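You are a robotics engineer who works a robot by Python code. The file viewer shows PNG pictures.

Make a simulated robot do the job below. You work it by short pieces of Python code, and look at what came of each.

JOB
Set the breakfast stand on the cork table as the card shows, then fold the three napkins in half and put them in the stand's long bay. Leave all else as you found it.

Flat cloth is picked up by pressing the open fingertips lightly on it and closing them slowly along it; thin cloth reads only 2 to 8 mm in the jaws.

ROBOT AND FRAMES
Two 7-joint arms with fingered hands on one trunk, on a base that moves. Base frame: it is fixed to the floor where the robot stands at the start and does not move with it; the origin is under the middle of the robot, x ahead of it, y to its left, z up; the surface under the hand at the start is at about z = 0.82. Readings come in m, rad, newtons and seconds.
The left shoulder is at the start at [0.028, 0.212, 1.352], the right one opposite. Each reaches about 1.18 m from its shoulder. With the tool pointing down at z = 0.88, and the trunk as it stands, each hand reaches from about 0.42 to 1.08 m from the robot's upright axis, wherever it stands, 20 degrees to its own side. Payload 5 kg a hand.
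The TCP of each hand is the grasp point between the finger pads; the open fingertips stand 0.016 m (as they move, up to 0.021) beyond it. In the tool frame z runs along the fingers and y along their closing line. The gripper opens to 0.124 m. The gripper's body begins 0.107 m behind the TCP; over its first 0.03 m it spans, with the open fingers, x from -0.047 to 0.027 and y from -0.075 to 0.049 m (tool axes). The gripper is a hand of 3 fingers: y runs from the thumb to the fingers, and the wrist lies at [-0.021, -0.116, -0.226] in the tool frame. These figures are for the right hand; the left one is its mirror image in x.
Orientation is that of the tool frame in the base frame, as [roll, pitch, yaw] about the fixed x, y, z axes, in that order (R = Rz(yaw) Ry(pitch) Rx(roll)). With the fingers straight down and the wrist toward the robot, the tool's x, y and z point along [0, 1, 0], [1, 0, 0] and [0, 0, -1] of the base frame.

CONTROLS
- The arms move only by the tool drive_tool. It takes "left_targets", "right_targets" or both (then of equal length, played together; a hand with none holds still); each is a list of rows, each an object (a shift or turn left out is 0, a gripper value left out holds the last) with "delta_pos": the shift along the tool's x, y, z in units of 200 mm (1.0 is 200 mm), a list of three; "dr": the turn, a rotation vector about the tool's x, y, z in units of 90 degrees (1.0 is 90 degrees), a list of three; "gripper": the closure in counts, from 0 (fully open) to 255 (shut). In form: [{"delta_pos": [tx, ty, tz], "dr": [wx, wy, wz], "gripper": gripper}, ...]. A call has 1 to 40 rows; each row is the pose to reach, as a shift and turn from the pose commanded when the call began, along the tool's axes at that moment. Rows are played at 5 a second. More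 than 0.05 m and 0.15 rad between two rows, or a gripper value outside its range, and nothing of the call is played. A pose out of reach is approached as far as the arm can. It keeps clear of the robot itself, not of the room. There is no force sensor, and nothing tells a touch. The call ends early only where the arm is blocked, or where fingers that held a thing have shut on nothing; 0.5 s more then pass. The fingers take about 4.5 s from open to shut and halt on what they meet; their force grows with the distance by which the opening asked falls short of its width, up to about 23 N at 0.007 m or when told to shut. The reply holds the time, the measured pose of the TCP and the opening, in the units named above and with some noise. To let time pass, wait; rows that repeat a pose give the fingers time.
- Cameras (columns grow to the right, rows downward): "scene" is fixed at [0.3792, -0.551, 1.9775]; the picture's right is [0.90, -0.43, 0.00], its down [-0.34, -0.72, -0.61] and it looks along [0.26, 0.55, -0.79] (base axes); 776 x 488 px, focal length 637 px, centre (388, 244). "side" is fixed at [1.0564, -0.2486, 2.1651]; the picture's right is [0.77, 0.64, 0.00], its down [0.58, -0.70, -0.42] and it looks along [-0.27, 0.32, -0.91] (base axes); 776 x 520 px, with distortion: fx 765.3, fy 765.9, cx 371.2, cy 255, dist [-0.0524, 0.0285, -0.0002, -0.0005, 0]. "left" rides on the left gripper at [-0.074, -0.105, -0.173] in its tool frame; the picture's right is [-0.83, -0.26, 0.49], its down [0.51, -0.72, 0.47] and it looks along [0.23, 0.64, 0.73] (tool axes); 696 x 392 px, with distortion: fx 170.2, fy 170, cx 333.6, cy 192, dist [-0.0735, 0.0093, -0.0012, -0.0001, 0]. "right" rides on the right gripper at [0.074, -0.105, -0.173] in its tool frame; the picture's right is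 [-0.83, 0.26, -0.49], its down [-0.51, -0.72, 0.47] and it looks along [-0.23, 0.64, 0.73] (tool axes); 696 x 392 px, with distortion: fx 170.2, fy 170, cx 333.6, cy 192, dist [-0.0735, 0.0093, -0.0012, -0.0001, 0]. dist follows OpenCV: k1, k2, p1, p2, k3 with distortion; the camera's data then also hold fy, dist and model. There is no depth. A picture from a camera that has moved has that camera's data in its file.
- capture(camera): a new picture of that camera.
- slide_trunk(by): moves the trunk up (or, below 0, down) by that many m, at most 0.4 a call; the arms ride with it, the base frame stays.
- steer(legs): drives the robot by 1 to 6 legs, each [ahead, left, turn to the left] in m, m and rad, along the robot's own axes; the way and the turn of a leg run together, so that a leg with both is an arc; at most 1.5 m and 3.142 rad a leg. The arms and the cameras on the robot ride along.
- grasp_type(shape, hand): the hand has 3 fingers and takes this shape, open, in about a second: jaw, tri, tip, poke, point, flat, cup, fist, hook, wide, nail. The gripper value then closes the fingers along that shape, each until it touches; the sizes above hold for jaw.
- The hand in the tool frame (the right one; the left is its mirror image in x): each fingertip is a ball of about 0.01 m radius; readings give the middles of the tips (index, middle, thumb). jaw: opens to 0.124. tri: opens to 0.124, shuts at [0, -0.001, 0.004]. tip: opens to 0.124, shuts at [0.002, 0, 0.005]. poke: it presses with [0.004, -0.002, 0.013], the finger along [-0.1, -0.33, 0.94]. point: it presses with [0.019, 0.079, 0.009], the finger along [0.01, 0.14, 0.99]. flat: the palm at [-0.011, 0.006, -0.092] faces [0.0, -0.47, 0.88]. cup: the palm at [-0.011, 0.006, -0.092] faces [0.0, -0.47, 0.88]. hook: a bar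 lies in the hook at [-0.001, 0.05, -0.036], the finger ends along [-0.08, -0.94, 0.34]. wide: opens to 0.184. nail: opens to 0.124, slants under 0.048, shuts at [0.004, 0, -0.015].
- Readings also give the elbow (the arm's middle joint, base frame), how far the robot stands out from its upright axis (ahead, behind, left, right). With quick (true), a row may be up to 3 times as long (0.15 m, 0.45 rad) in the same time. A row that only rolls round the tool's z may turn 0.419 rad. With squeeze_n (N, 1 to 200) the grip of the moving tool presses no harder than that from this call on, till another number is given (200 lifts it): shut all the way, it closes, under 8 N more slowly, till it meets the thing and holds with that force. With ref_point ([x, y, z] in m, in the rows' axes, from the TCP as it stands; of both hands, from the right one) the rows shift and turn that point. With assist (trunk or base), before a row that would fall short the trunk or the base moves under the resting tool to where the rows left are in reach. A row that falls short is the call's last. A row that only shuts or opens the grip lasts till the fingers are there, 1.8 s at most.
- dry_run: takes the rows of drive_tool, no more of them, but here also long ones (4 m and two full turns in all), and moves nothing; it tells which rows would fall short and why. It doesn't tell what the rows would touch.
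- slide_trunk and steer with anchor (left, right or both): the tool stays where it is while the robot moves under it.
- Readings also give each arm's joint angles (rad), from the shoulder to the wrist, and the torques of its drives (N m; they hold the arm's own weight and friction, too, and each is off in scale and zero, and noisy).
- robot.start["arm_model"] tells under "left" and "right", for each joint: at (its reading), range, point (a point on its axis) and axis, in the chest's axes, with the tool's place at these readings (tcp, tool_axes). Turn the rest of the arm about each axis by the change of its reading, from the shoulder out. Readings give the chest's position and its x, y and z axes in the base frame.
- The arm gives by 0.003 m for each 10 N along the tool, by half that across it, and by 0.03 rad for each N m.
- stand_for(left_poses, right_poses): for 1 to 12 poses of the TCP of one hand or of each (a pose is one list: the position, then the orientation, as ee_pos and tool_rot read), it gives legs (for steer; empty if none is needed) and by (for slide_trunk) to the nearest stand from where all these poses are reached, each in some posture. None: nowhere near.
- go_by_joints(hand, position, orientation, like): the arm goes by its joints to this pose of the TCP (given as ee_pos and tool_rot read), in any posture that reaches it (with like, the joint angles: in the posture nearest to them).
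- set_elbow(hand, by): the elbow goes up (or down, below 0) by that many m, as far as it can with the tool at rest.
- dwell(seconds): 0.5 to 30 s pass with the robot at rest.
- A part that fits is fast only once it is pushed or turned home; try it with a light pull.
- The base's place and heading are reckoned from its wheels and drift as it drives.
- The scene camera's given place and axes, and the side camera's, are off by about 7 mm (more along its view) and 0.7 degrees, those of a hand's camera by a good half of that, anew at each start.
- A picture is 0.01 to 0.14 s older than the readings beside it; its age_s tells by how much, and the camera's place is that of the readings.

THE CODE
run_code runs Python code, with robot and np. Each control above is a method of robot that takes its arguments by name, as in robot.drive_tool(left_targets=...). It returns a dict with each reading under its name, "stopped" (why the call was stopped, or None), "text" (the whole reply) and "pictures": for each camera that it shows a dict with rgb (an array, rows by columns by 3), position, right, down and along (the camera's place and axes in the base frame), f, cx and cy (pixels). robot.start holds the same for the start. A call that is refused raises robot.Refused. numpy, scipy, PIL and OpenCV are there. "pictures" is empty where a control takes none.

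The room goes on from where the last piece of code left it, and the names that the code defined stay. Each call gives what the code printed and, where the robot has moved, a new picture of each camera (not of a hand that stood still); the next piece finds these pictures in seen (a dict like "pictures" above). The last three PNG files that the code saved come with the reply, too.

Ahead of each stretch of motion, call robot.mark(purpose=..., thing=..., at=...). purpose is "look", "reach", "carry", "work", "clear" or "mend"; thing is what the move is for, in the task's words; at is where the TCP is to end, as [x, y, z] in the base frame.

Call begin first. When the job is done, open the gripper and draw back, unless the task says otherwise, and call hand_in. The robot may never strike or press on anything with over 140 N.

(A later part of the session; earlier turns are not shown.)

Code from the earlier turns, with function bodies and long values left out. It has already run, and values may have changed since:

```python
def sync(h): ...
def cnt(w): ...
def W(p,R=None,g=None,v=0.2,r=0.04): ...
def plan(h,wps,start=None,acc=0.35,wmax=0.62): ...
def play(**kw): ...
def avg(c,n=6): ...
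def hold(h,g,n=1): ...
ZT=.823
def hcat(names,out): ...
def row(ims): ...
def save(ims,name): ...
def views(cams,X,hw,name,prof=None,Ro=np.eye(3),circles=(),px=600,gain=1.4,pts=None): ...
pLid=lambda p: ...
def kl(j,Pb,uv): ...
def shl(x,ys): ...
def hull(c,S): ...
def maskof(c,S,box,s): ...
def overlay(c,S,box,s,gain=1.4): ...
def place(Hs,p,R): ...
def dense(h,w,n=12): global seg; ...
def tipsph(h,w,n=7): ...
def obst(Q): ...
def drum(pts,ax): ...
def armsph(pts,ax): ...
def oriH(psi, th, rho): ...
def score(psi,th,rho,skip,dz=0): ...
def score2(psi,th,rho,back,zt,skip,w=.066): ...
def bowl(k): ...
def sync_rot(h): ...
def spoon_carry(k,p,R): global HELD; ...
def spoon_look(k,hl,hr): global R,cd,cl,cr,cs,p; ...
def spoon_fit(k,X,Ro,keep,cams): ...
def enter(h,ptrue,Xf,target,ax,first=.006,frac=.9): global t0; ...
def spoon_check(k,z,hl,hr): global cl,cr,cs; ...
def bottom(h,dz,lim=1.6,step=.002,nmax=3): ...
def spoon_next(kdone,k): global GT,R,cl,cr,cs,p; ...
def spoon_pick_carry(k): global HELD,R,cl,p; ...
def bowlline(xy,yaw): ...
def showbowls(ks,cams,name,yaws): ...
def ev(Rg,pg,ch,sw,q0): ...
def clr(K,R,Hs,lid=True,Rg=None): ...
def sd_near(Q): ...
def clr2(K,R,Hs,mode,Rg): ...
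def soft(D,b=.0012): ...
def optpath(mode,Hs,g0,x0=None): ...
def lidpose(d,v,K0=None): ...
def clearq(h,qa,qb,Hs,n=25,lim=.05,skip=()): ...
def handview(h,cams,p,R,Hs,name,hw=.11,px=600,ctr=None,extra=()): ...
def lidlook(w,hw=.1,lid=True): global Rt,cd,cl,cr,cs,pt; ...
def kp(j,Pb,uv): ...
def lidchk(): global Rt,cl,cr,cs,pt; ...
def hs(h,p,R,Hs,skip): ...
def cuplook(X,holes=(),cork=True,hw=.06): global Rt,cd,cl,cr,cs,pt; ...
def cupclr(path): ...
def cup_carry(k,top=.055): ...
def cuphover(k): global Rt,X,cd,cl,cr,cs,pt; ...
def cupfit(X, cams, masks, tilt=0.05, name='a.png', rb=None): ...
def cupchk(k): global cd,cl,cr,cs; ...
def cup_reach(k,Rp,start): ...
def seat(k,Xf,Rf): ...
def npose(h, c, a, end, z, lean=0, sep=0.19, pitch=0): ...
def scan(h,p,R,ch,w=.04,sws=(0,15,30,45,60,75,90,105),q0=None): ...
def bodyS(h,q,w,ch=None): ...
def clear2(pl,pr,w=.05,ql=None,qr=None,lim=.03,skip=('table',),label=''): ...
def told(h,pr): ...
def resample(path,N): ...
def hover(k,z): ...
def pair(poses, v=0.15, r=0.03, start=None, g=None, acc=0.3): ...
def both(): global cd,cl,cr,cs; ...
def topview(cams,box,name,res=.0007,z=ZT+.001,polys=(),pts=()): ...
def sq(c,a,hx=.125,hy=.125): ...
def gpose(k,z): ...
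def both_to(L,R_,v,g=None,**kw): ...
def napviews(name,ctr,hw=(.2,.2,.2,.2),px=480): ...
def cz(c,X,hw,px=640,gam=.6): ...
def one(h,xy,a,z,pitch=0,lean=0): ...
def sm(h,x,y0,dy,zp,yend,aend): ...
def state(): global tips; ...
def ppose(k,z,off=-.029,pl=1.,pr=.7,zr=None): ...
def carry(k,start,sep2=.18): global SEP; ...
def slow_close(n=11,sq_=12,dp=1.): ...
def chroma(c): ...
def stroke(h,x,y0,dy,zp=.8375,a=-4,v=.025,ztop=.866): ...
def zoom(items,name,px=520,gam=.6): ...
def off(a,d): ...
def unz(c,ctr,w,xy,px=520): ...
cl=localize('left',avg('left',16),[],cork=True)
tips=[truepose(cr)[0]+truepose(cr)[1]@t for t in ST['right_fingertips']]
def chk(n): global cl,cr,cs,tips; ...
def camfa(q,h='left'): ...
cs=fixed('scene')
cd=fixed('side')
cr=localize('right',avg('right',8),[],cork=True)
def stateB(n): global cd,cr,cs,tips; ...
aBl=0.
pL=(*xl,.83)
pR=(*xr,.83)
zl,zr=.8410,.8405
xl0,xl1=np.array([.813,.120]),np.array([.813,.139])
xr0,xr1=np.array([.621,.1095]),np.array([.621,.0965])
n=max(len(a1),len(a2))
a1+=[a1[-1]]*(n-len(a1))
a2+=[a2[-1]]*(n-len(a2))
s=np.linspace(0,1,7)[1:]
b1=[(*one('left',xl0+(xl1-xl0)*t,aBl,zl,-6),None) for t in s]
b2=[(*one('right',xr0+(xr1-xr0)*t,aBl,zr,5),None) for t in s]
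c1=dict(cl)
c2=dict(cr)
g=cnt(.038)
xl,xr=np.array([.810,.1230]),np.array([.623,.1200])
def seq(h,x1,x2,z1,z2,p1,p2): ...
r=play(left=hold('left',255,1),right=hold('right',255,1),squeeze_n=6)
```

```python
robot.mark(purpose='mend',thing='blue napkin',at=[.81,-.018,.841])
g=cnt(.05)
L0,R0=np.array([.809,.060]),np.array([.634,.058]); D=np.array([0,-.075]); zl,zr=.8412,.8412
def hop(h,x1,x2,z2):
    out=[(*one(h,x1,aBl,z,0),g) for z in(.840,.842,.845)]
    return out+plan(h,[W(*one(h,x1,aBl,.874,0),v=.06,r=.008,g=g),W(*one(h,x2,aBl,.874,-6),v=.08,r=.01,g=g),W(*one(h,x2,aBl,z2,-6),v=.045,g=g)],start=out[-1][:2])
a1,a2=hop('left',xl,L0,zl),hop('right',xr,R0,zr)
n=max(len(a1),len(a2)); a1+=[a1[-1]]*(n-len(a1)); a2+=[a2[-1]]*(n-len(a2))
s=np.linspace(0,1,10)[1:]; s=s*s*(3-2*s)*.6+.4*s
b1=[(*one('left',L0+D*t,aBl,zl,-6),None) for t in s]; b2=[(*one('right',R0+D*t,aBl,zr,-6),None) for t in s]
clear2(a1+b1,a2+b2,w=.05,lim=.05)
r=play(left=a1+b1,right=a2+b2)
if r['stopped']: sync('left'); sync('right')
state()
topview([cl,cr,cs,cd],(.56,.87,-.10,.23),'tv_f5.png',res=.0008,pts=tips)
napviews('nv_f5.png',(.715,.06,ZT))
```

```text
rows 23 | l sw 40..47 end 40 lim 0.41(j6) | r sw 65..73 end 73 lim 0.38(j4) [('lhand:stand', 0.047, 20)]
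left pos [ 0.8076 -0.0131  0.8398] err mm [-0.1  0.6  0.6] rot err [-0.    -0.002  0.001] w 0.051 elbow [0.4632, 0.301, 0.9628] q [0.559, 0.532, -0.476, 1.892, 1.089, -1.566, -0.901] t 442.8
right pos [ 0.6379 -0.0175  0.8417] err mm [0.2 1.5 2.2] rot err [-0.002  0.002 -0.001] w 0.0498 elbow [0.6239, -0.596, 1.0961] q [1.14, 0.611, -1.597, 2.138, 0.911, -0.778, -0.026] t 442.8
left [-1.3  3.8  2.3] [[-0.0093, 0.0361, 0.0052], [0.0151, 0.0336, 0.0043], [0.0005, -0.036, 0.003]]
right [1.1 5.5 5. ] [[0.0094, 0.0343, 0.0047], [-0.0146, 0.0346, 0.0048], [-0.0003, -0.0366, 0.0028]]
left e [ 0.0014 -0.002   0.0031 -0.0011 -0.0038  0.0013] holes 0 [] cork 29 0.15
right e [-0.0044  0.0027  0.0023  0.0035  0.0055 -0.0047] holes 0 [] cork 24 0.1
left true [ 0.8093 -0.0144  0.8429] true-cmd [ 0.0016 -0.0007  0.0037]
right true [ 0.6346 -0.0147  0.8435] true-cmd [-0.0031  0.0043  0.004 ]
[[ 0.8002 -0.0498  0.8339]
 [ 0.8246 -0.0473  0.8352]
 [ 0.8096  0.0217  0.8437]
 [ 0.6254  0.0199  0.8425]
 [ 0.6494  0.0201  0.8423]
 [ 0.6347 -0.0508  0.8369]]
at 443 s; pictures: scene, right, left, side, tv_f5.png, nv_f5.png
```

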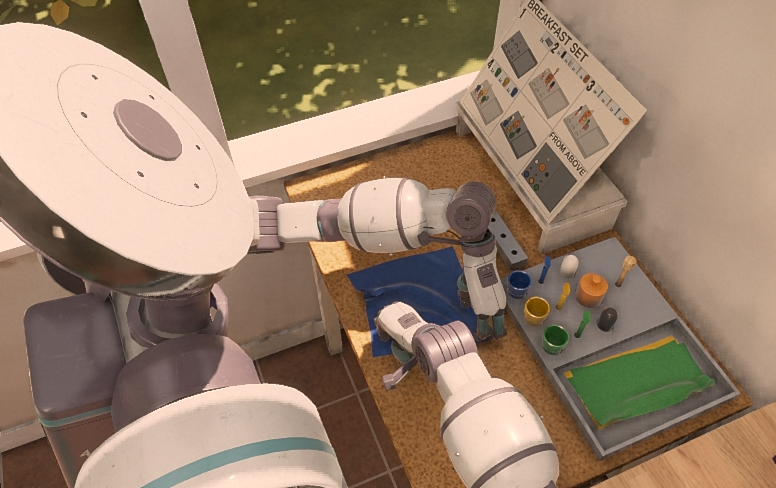

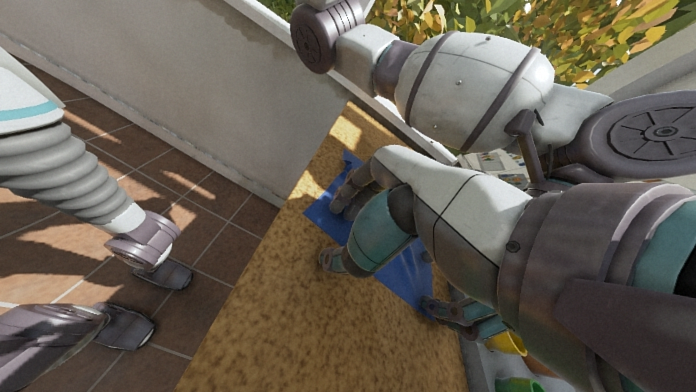

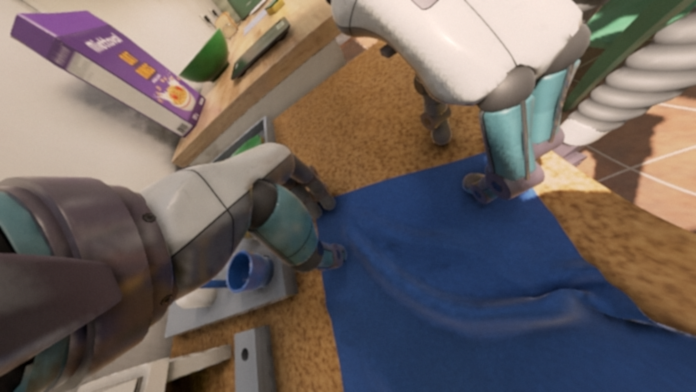

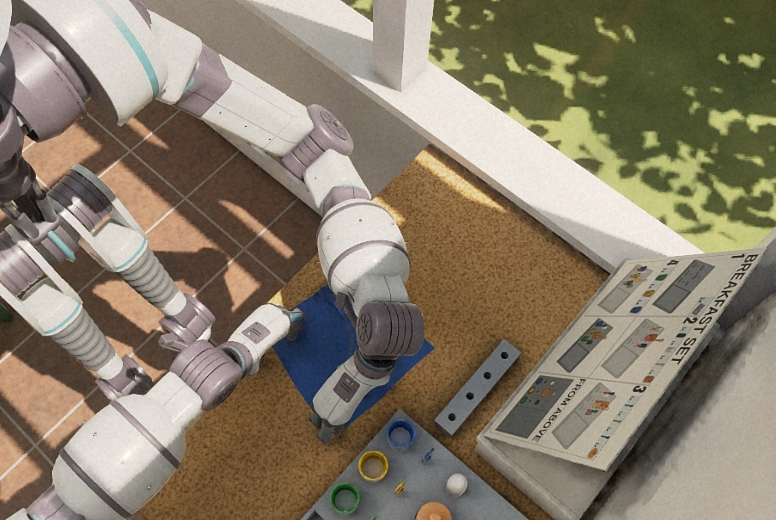

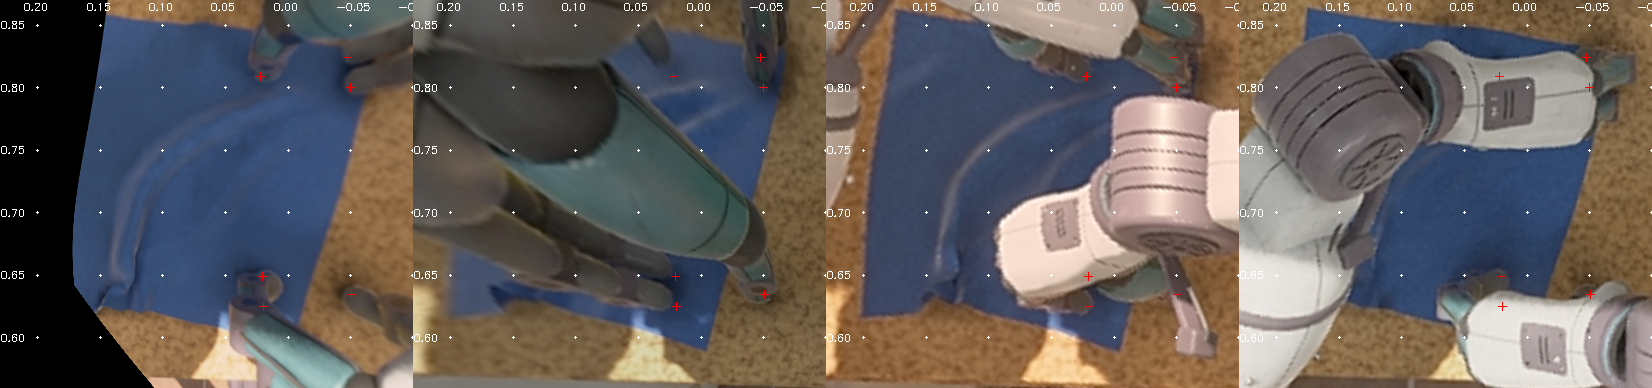

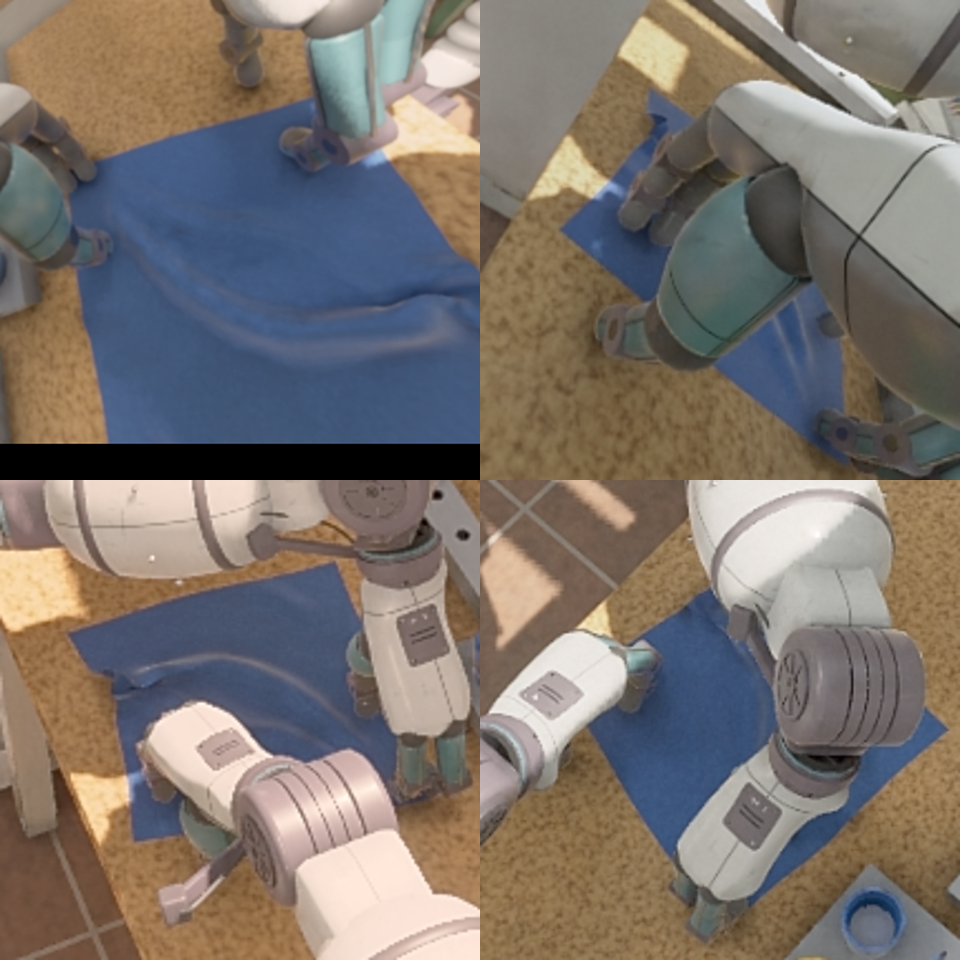

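```python
L1=L0+D; R1=R0+D; zr=.8388
a2=[(*one('right',R1,aBl,z,p),None) for z,p in((.845,-3),(.845,1),(.842,3),(zr,3))]
s=np.linspace(0,1,13)[1:]; s=s*s*(3-2*s)*.5+.5*s
DR=np.array([0,-.094]); DL=np.array([0,-.036])
b2=[(*one('right',R1+DR*t,aBl,zr,3),None) for t in s]
b1=[(*one('left',L1+DL*np.clip((t*.094-.058)/.036,0,1),aBl,.8405,-6),None) for t in s]
a1=[b1[0]]*len(a2)
clear2(a1+b1,a2+b2,w=.05,lim=.05)
r=play(left=a1+b1,right=a2+b2)
L2=L1+DL; R2=R1+DR
state()
topview([cl,cr,cs,cd],(.56,.87,-.14,.19),'tv_f6.png',res=.0008,pts=tips)
napviews('nv_f6.png',(.715,.03,ZT))
```

```text
rows 16 | l sw 38..40 end 38 lim 0.44(j6) | r sw 73..80 end 80 lim 0.30(j4) [('lhand:stand', 0.046, 11)]
left pos [ 0.8076 -0.0489  0.8391] err mm [-0.1  0.8  0.6] rot err [-0.002 -0.     0.003] w 0.0504 elbow [0.474, 0.28, 0.9559] q [0.579, 0.485, -0.52, 1.887, 1.047, -1.564, -0.859] t 446.5
right pos [ 0.6375 -0.1117  0.8397] err mm [-0.2  1.3  2.6] rot err [ 0.011 -0.004 -0.002] w 0.0512 elbow [0.6039, -0.6531, 1.1359] q [1.194, 0.756, -1.632, 2.218, 0.962, -0.866, -0.073] t 446.5
left [-0.8  5.2  3.3] [[-0.0089, 0.0337, 0.0054], [0.0151, 0.0336, 0.0043], [0.0005, -0.036, 0.003]]
right [2.5 6.5 9.2] [[0.0081, 0.0328, 0.0057], [-0.0155, 0.0364, 0.0056], [-0.0003, -0.0366, 0.0028]]
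left e [ 0.001  -0.0021  0.0036  0.0002 -0.0044  0.0023] holes 0 [] cork 22 0.18
right e [-0.0047  0.0034  0.0015  0.0053  0.0015 -0.0063] holes 0 [] cork 14 0.19
left true [ 0.8089 -0.0502  0.8428] true-cmd [ 0.0012 -0.0005  0.0043]
right true [ 0.6338 -0.1083  0.8411] true-cmd [-0.0039  0.0047  0.004 ]
[[ 0.8002 -0.0832  0.8338]
 [ 0.8242 -0.0831  0.8351]
 [ 0.8092 -0.0141  0.8435]
 [ 0.626  -0.0757  0.8342]
 [ 0.6496 -0.0722  0.8342]
 [ 0.6338 -0.145   0.8397]]
at 446 s; pictures: scene, right, left, side, tv_f6.png, nv_f6.png
```

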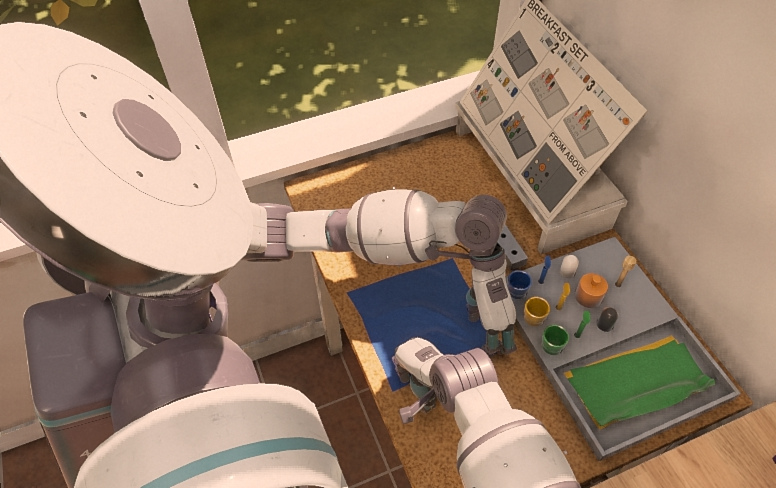

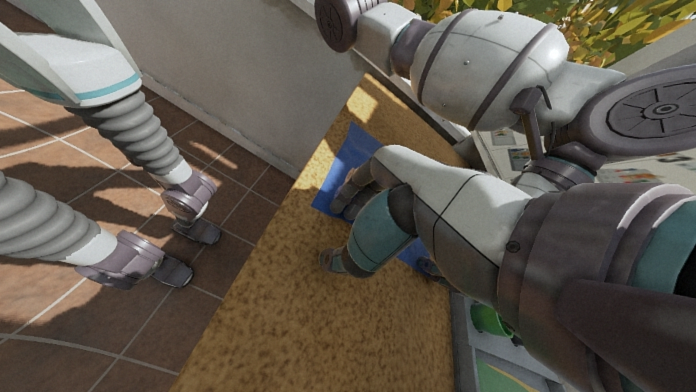

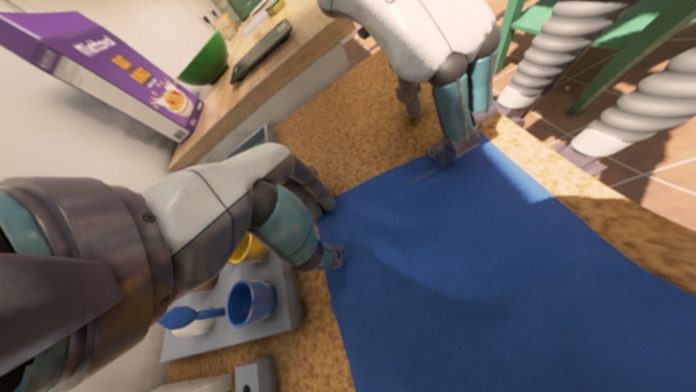

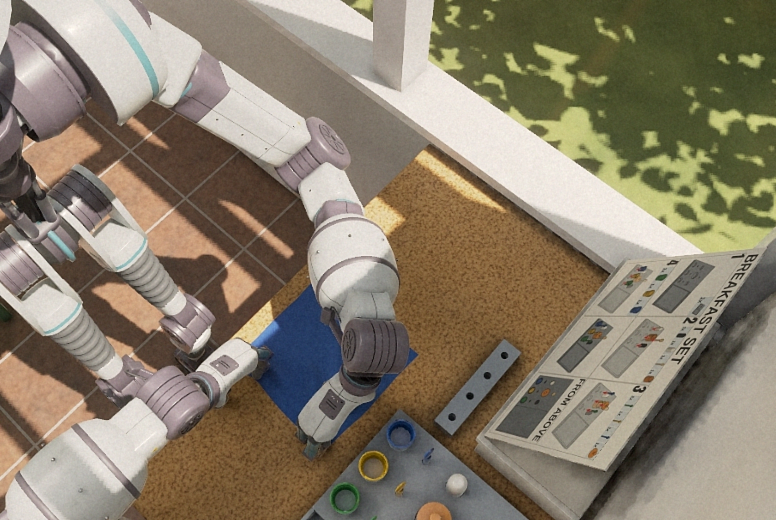

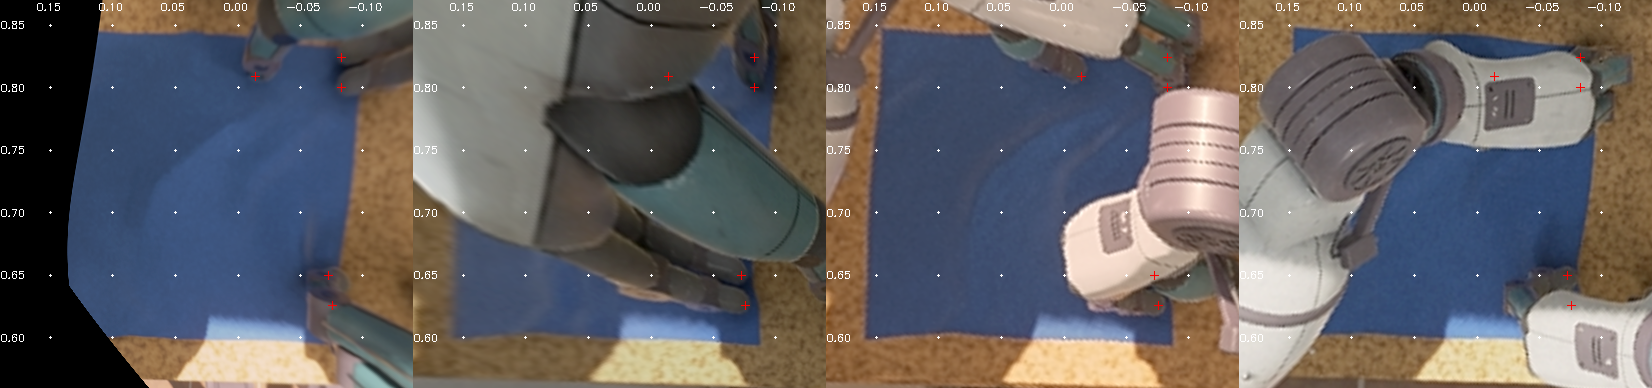

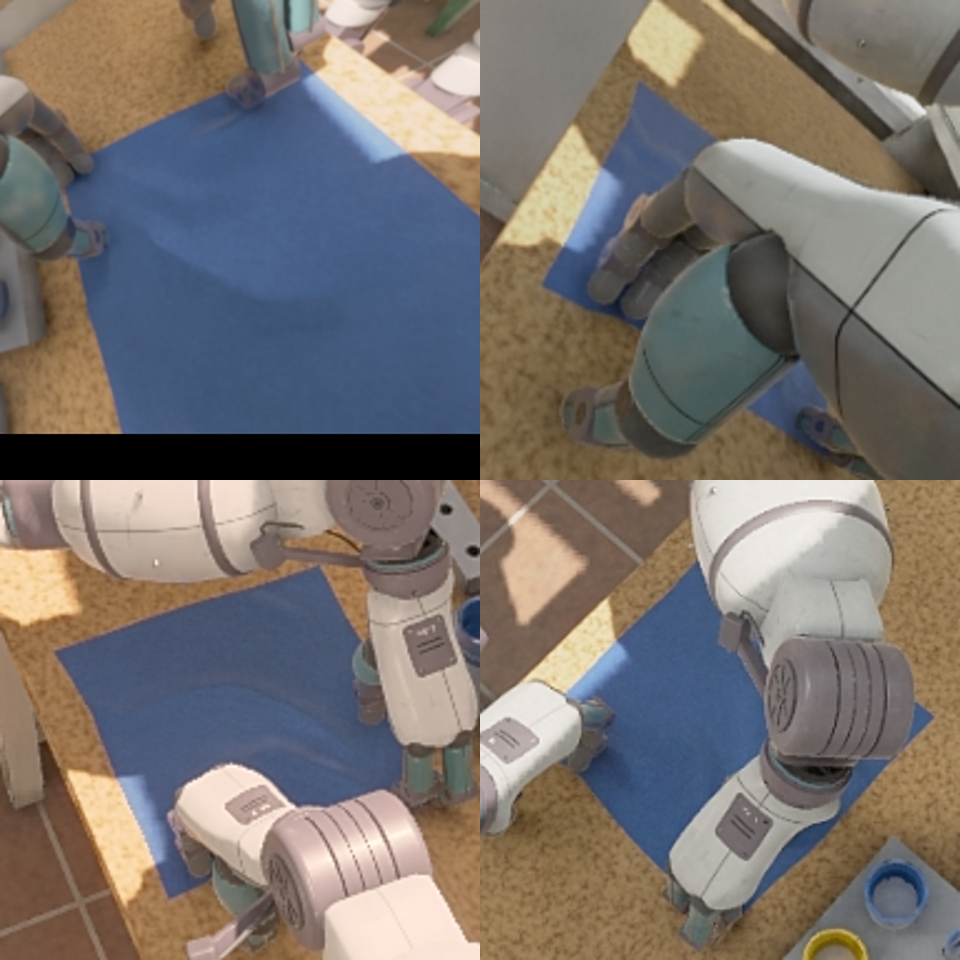

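```python
aBl=-3.5; zl,zr=.8425,.8434
xl0,xr0=np.array([.812,.027]),np.array([.625,.0476])
robot.mark(purpose='work',thing='blue napkin',at=[.81,-.005,.8425])
pl=plan('left',[W(*one('left',L2,0,.858,-5),v=.07,r=.008),W(*one('left',xl0,aBl,.860,8),v=.13,r=.008),W(*one('left',xl0,aBl,zl,8),v=.035)])
pr=plan('right',[W(*one('right',R2,0,.858,3),v=.07,r=.008),W(*one('right',xr0,aBl,.860,8),v=.16,r=.008),W(*one('right',xr0,aBl,zr,8),v=.035)])
clear2(pl,pr,w=.05,lim=.05); print(len(pl),len(pr))
r=play(left=pl,right=pr)
state()
topview([cl,cr,cs,cd],(.56,.87,-.14,.19),'tv_f7.png',res=.0008,pts=tips)
```

```text
rows 10 | l sw 38..41 end 41 lim 0.43(j6) | r sw 68..80 end 68 lim 0.28(j4) [('lhand:stand', 0.047, 0)]
8 10
left pos [0.8107 0.0285 0.8418] err mm [-0.   0.2  1.3] rot err [ 0.005 -0.003 -0.001] w 0.0515 elbow [0.4321, 0.3231, 0.9649] q [0.485, 0.576, -0.321, 1.803, 1.367, -1.52, -1.15] t 449.0
right pos [0.6287 0.0462 0.8423] err mm [0.  0.6 0.6] rot err [ 0.002 -0.002 -0.002] w 0.051 elbow [0.6749, -0.4809, 1.0819] q [1.183, 0.349, -1.613, 2.054, 0.829, -1.122, 0.218] t 449.0
left [0.6 4.8 4.7] [[-0.008, 0.035, 0.0049], [0.0151, 0.0336, 0.0043], [0.0005, -0.036, 0.003]]
right [-1.4  1.2  1.9] [[0.0084, 0.0335, 0.0035], [-0.0158, 0.0347, 0.0038], [-0.0003, -0.0366, 0.0028]]
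left e [ 0.0012 -0.0016  0.0026  0.001  -0.0038  0.0004] holes 0 [] cork 10 0.15
right e [-0.0036  0.0026  0.0018  0.0033  0.0016 -0.0044] holes 0 [] cork 6 0.14
left true [0.812  0.0275 0.8443] true-cmd [ 0.0013 -0.0008  0.0038]
right true [0.6257 0.0485 0.844 ] true-cmd [-0.003   0.0029  0.0023]
[[ 0.8018 -0.0073  0.844 ]
 [ 0.825  -0.0072  0.8446]
 [ 0.8147  0.0627  0.8366]
 [ 0.6195  0.0818  0.836 ]
 [ 0.6437  0.0813  0.8355]
 [ 0.6235  0.012   0.8462]]
at 449 s; pictures: scene, right, left, side, tv_f7.png
```

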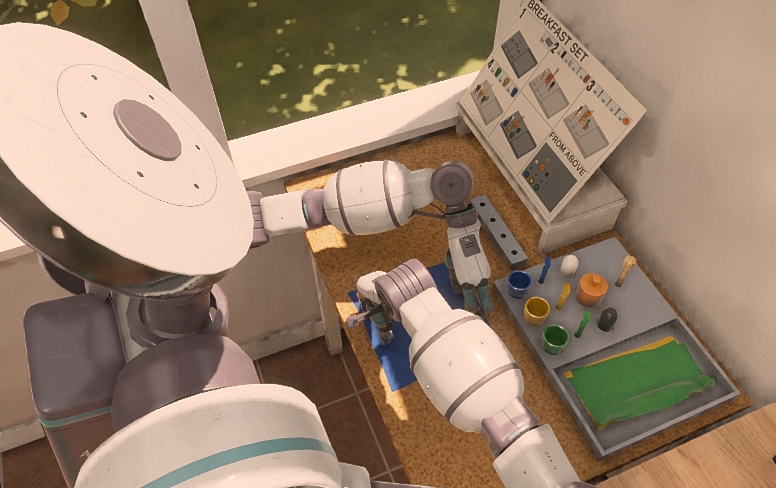

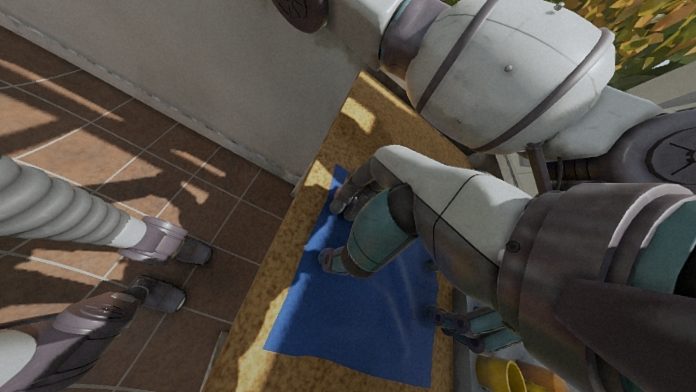

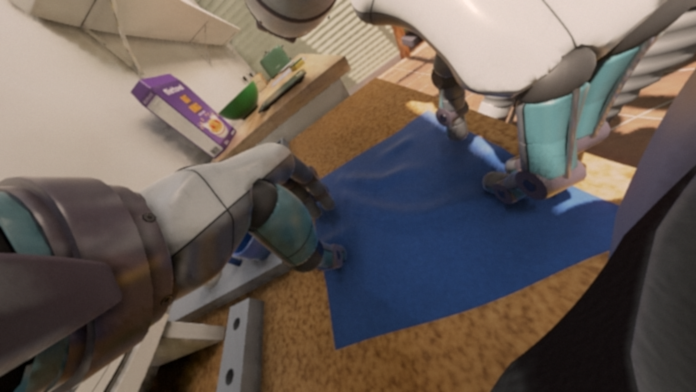

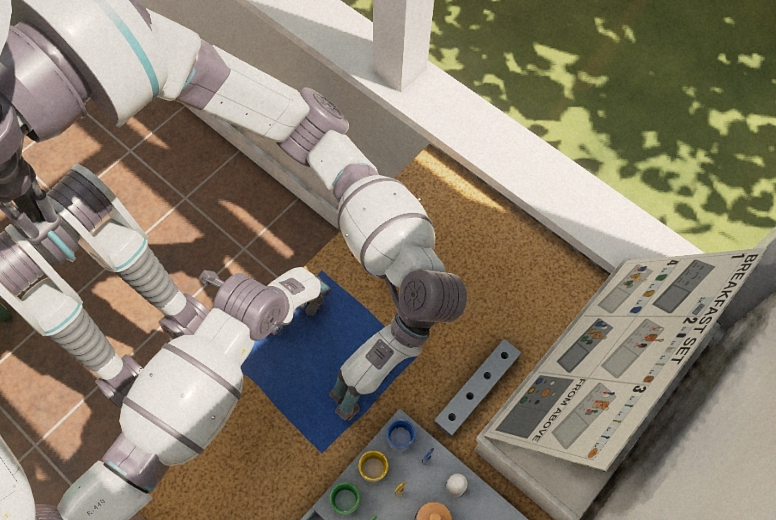

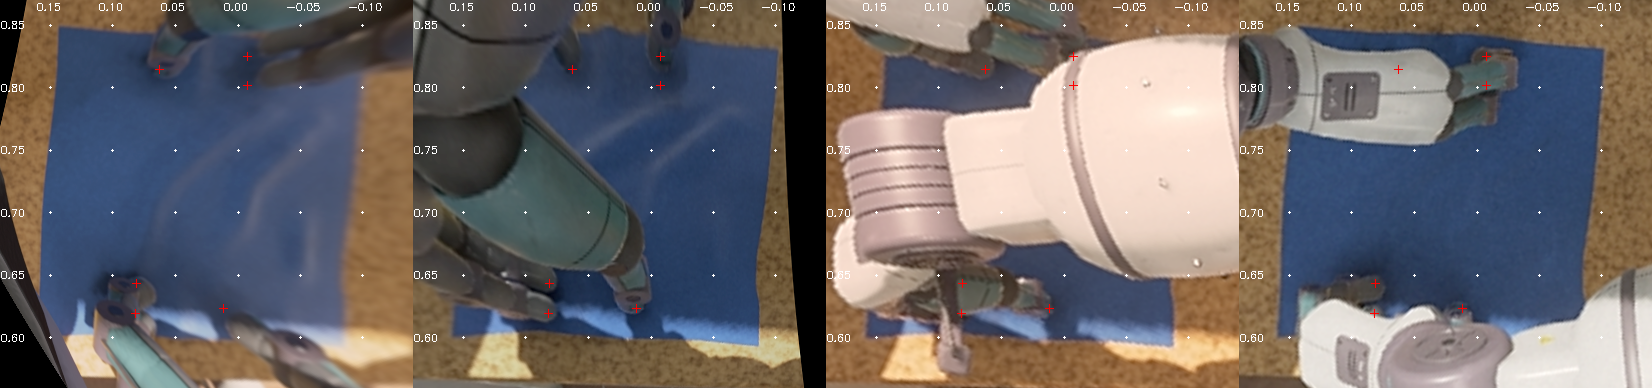

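```python
u=off(aBl,(0,-1)); zr=.8426
s=np.linspace(0,1,8)[1:]
xl1,xr1=xl0+.026*u,xr0+.030*u
b1=[(*one('left',xl0+(xl1-xl0)*t,aBl,zl,8),None) for t in s]; b2=[(*one('right',xr0+(xr1-xr0)*t,aBl,zr,8),None) for t in s]
r=play(left=b1,right=b2)
state()
topview([cl,cr,cs,cd],(.56,.87,-.14,.19),'tv_f8.png',res=.0008,pts=tips)
pL=(.812,.01,.83); pR=(.625,.025,.83)
zoom([(cl,pL,.08),(cr,pL,.08),(cs,pL,.08),(cl,pR,.08),(cr,pR,.08),(cs,pR,.08)],'z_f8.png',gam=.8)
```

```text
left pos [0.809  0.0037 0.8415] err mm [-0.1  1.4  1. ] rot err [ 0.005 -0.003  0.   ] w 0.0493 elbow [0.4359, 0.308, 0.9578] q [0.489, 0.541, -0.34, 1.813, 1.328, -1.518, -1.121] t 450.9
right pos [0.6269 0.0169 0.8423] err mm [0.  1.2 1.4] rot err [ 0.004 -0.    -0.002] w 0.0496 elbow [0.668, -0.5111, 1.0911] q [1.19, 0.415, -1.625, 2.1, 0.836, -1.098, 0.208] t 450.9
left [-0.1  6.5  4.8] [[-0.008, 0.035, 0.0049], [0.0151, 0.0336, 0.0043], [-0.0011, -0.0352, 0.0035]]
right [0.2 5.4 3.3] [[0.0083, 0.0322, 0.0048], [-0.0164, 0.0347, 0.0053], [-0.0003, -0.0366, 0.0028]]
left e [ 0.0011 -0.0018  0.0029  0.0006 -0.0039  0.0008] holes 0 [] cork 16 0.15
right e [-0.004   0.0029  0.002   0.0039  0.0016 -0.0047] holes 0 [] cork 9 0.11
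left true [0.8102 0.0026 0.8441] true-cmd [0.0011 0.0002 0.0036]
right true [0.6238 0.0195 0.8443] true-cmd [-0.003   0.0038  0.0034]
[[ 0.8001 -0.0322  0.8438]
 [ 0.8233 -0.0321  0.8444]
 [ 0.8112  0.037   0.836 ]
 [ 0.6177  0.0513  0.8353]
 [ 0.6425  0.052   0.8344]
 [ 0.6217 -0.0171  0.8464]]
at 451 s; pictures: scene, right, left, side, tv_f8.png, z_f8.png
```

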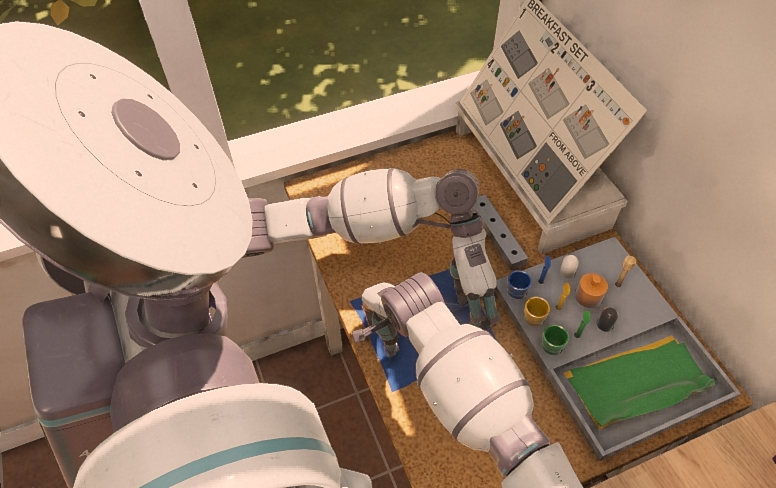

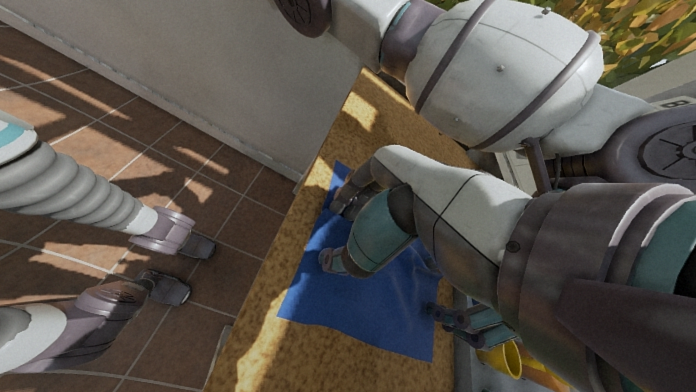

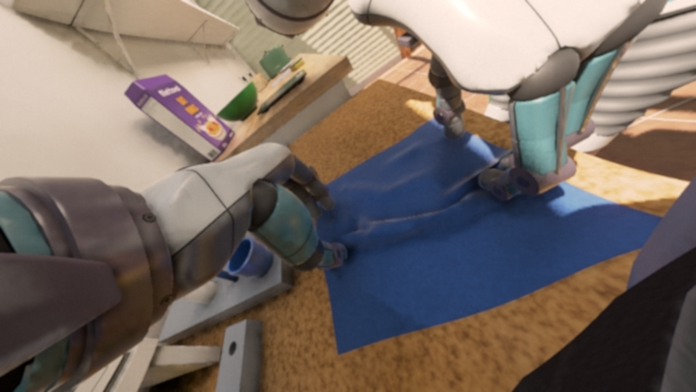

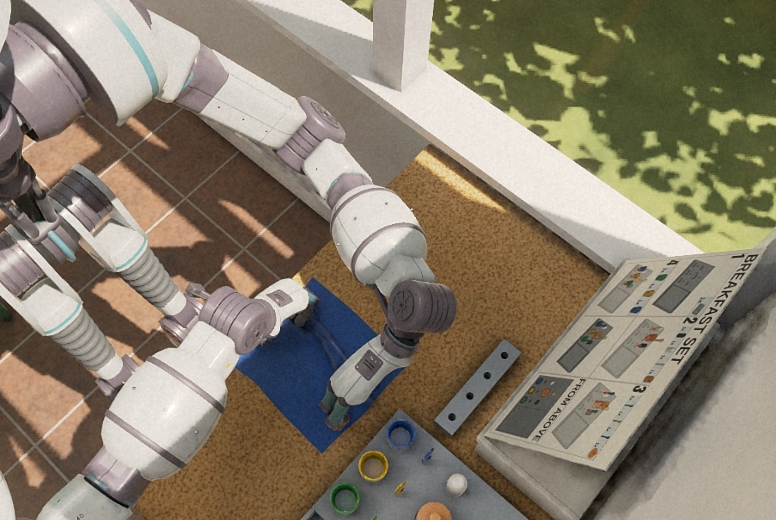

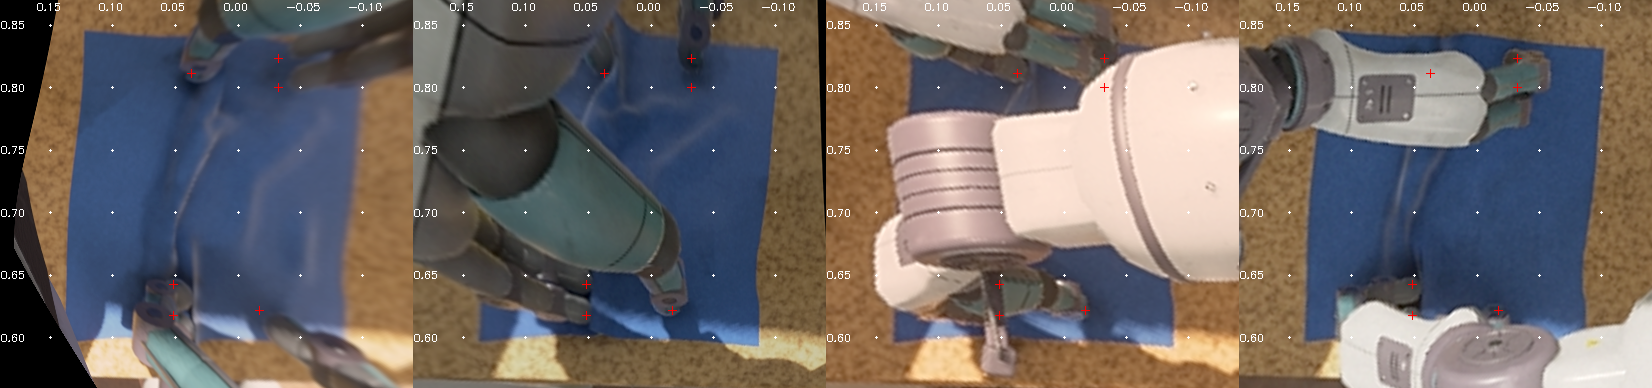

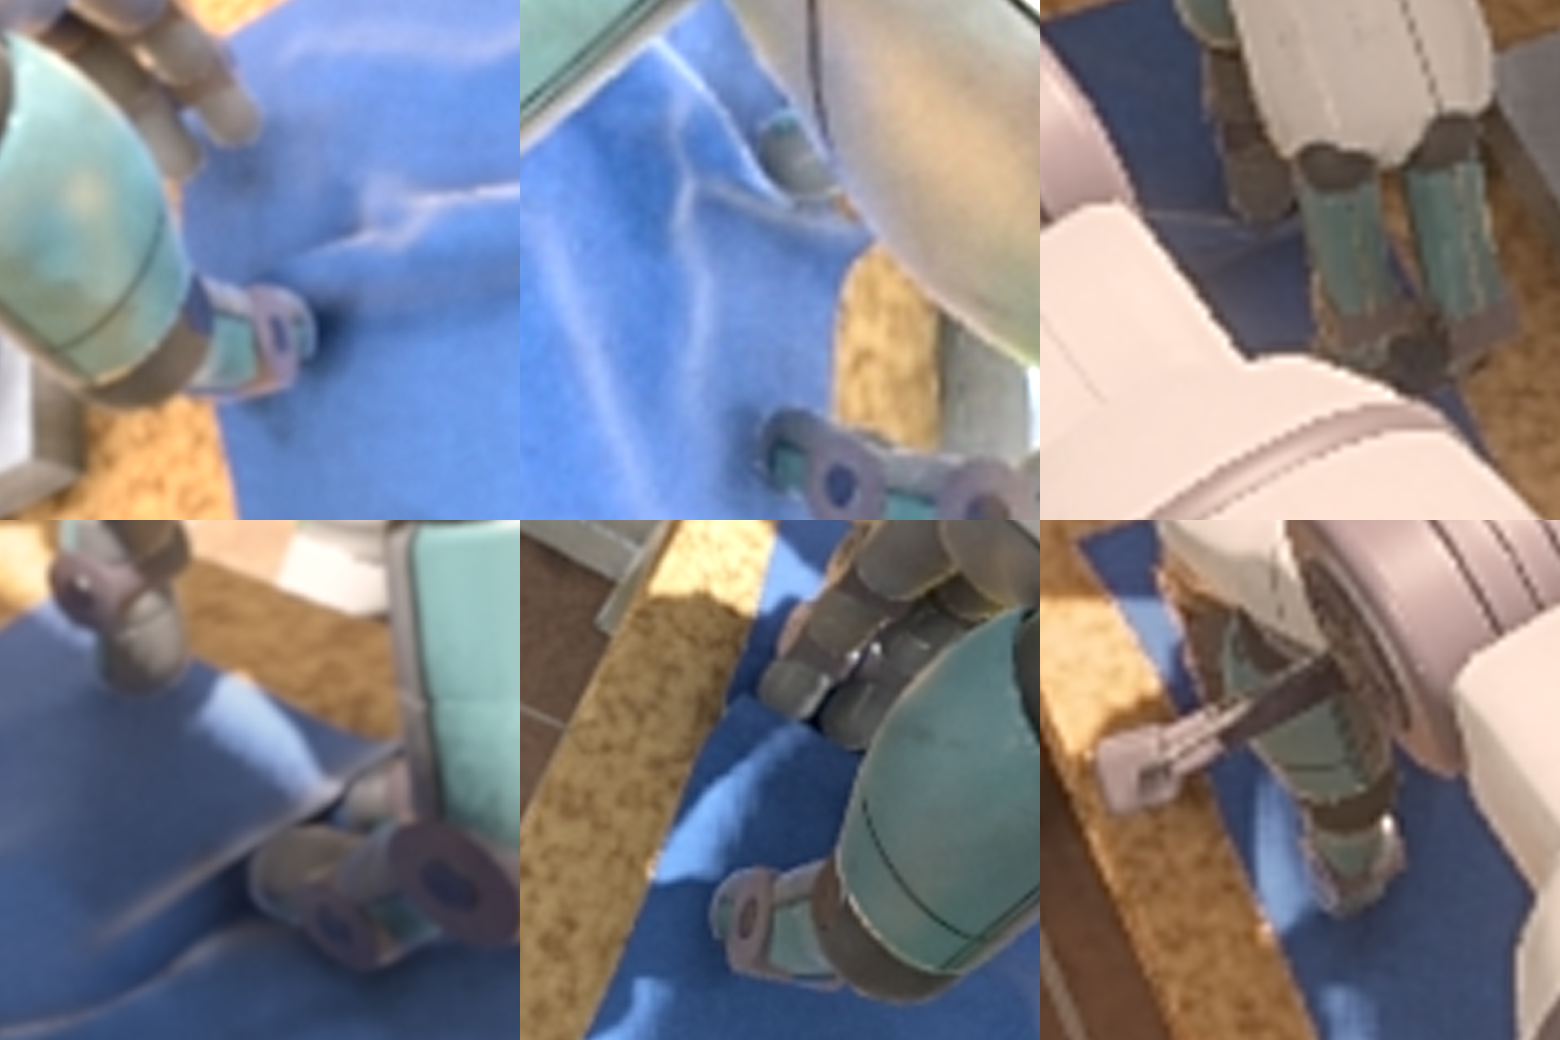

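```python
xl2,xr2=np.array([.811,.018]),np.array([.626,.037]); xl3,xr3=xl2-.026*u,xr2-.024*u
def flip(h,x1,x2,z1,z2):
    return [(*one(h,x1,aBl,z1+.005,8),None),(*one(h,x1+(x2-x1)*.3,aBl,.852,5),None),(*one(h,x1+(x2-x1)*.7,aBl,.853,-1),None),(*one(h,x2,aBl,.850,-6),None),(*one(h,x2,aBl,z2+.003,-6),None),(*one(h,x2,aBl,z2,-6),None)]
a1,a2=flip('left',xl1,xl2,zl,.8410),flip('right',xr1,xr2,zr,.8420); zl,zr=.8410,.8420
s=np.linspace(0,1,8)[1:]
b1=[(*one('left',xl2+(xl3-xl2)*t,aBl,zl,-6),None) for t in s]; b2=[(*one('right',xr2+(xr3-xr2)*t,aBl,zr,-6),None) for t in s]
clear2(a1+b1,a2+b2,w=.05,lim=.05)
r=play(left=a1+b1,right=a2+b2)
state()
topview([cl,cr,cs,cd],(.56,.87,-.14,.19),'tv_f9.png',res=.0008,pts=tips)
pL=(.812,.025,.83); pR=(.625,.04,.83)
zoom([(cl,pL,.07),(cr,pL,.07),(cs,pL,.07),(cl,pR,.07),(cr,pR,.07),(cs,pR,.07)],'z_f9.png',gam=.8)
```

```text
rows 13 | l sw 39..43 end 43 lim 0.41(j6) | r sw 67..70 end 67 lim 0.39(j4) [('lhand:stand', 0.048, 8)]
left pos [0.8111 0.0444 0.8402] err mm [-0.2 -0.9  1.2] rot err [-0.005  0.002  0.   ] w 0.0503 elbow [0.453, 0.333, 0.9811] q [0.546, 0.607, -0.424, 1.854, 1.187, -1.583, -1.033] t 454.1
right pos [0.6313 0.0583 0.8415] err mm [ 0.1 -0.7  1.2] rot err [-0.003  0.003  0.   ] w 0.0489 elbow [0.641, -0.5229, 1.062] q [1.098, 0.443, -1.578, 2.072, 0.766, -0.864, 0.148] t 454.1
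left [-1.2 -0.4  4.2] [[-0.0082, 0.0346, 0.0047], [0.0151, 0.0336, 0.0043], [-0.0007, -0.037, 0.003]]
right [-0.3 -2.7  3.6] [[0.0079, 0.0348, 0.0052], [-0.0147, 0.0351, 0.0038], [-0.0002, -0.033, 0.0039]]
left e [ 0.0008 -0.002   0.0035 -0.0015 -0.004   0.0013] holes 0 [] cork 21 0.19
right e [-0.005   0.0023  0.0016  0.0025  0.0009 -0.0038] holes 0 [] cork 4 0.12
left true [0.8122 0.0433 0.8436] true-cmd [ 0.0009 -0.0019  0.0046]
right true [0.6275 0.0606 0.8427] true-cmd [-0.0036  0.0017  0.0024]
[[0.8021 0.0099 0.8355]
 [0.8254 0.0095 0.8361]
 [0.8137 0.0804 0.8443]
 [0.6219 0.0962 0.8411]
 [0.6445 0.0949 0.8424]
 [0.6256 0.0282 0.8355]]
at 454 s; pictures: scene, right, left, side, tv_f9.png, z_f9.png
```

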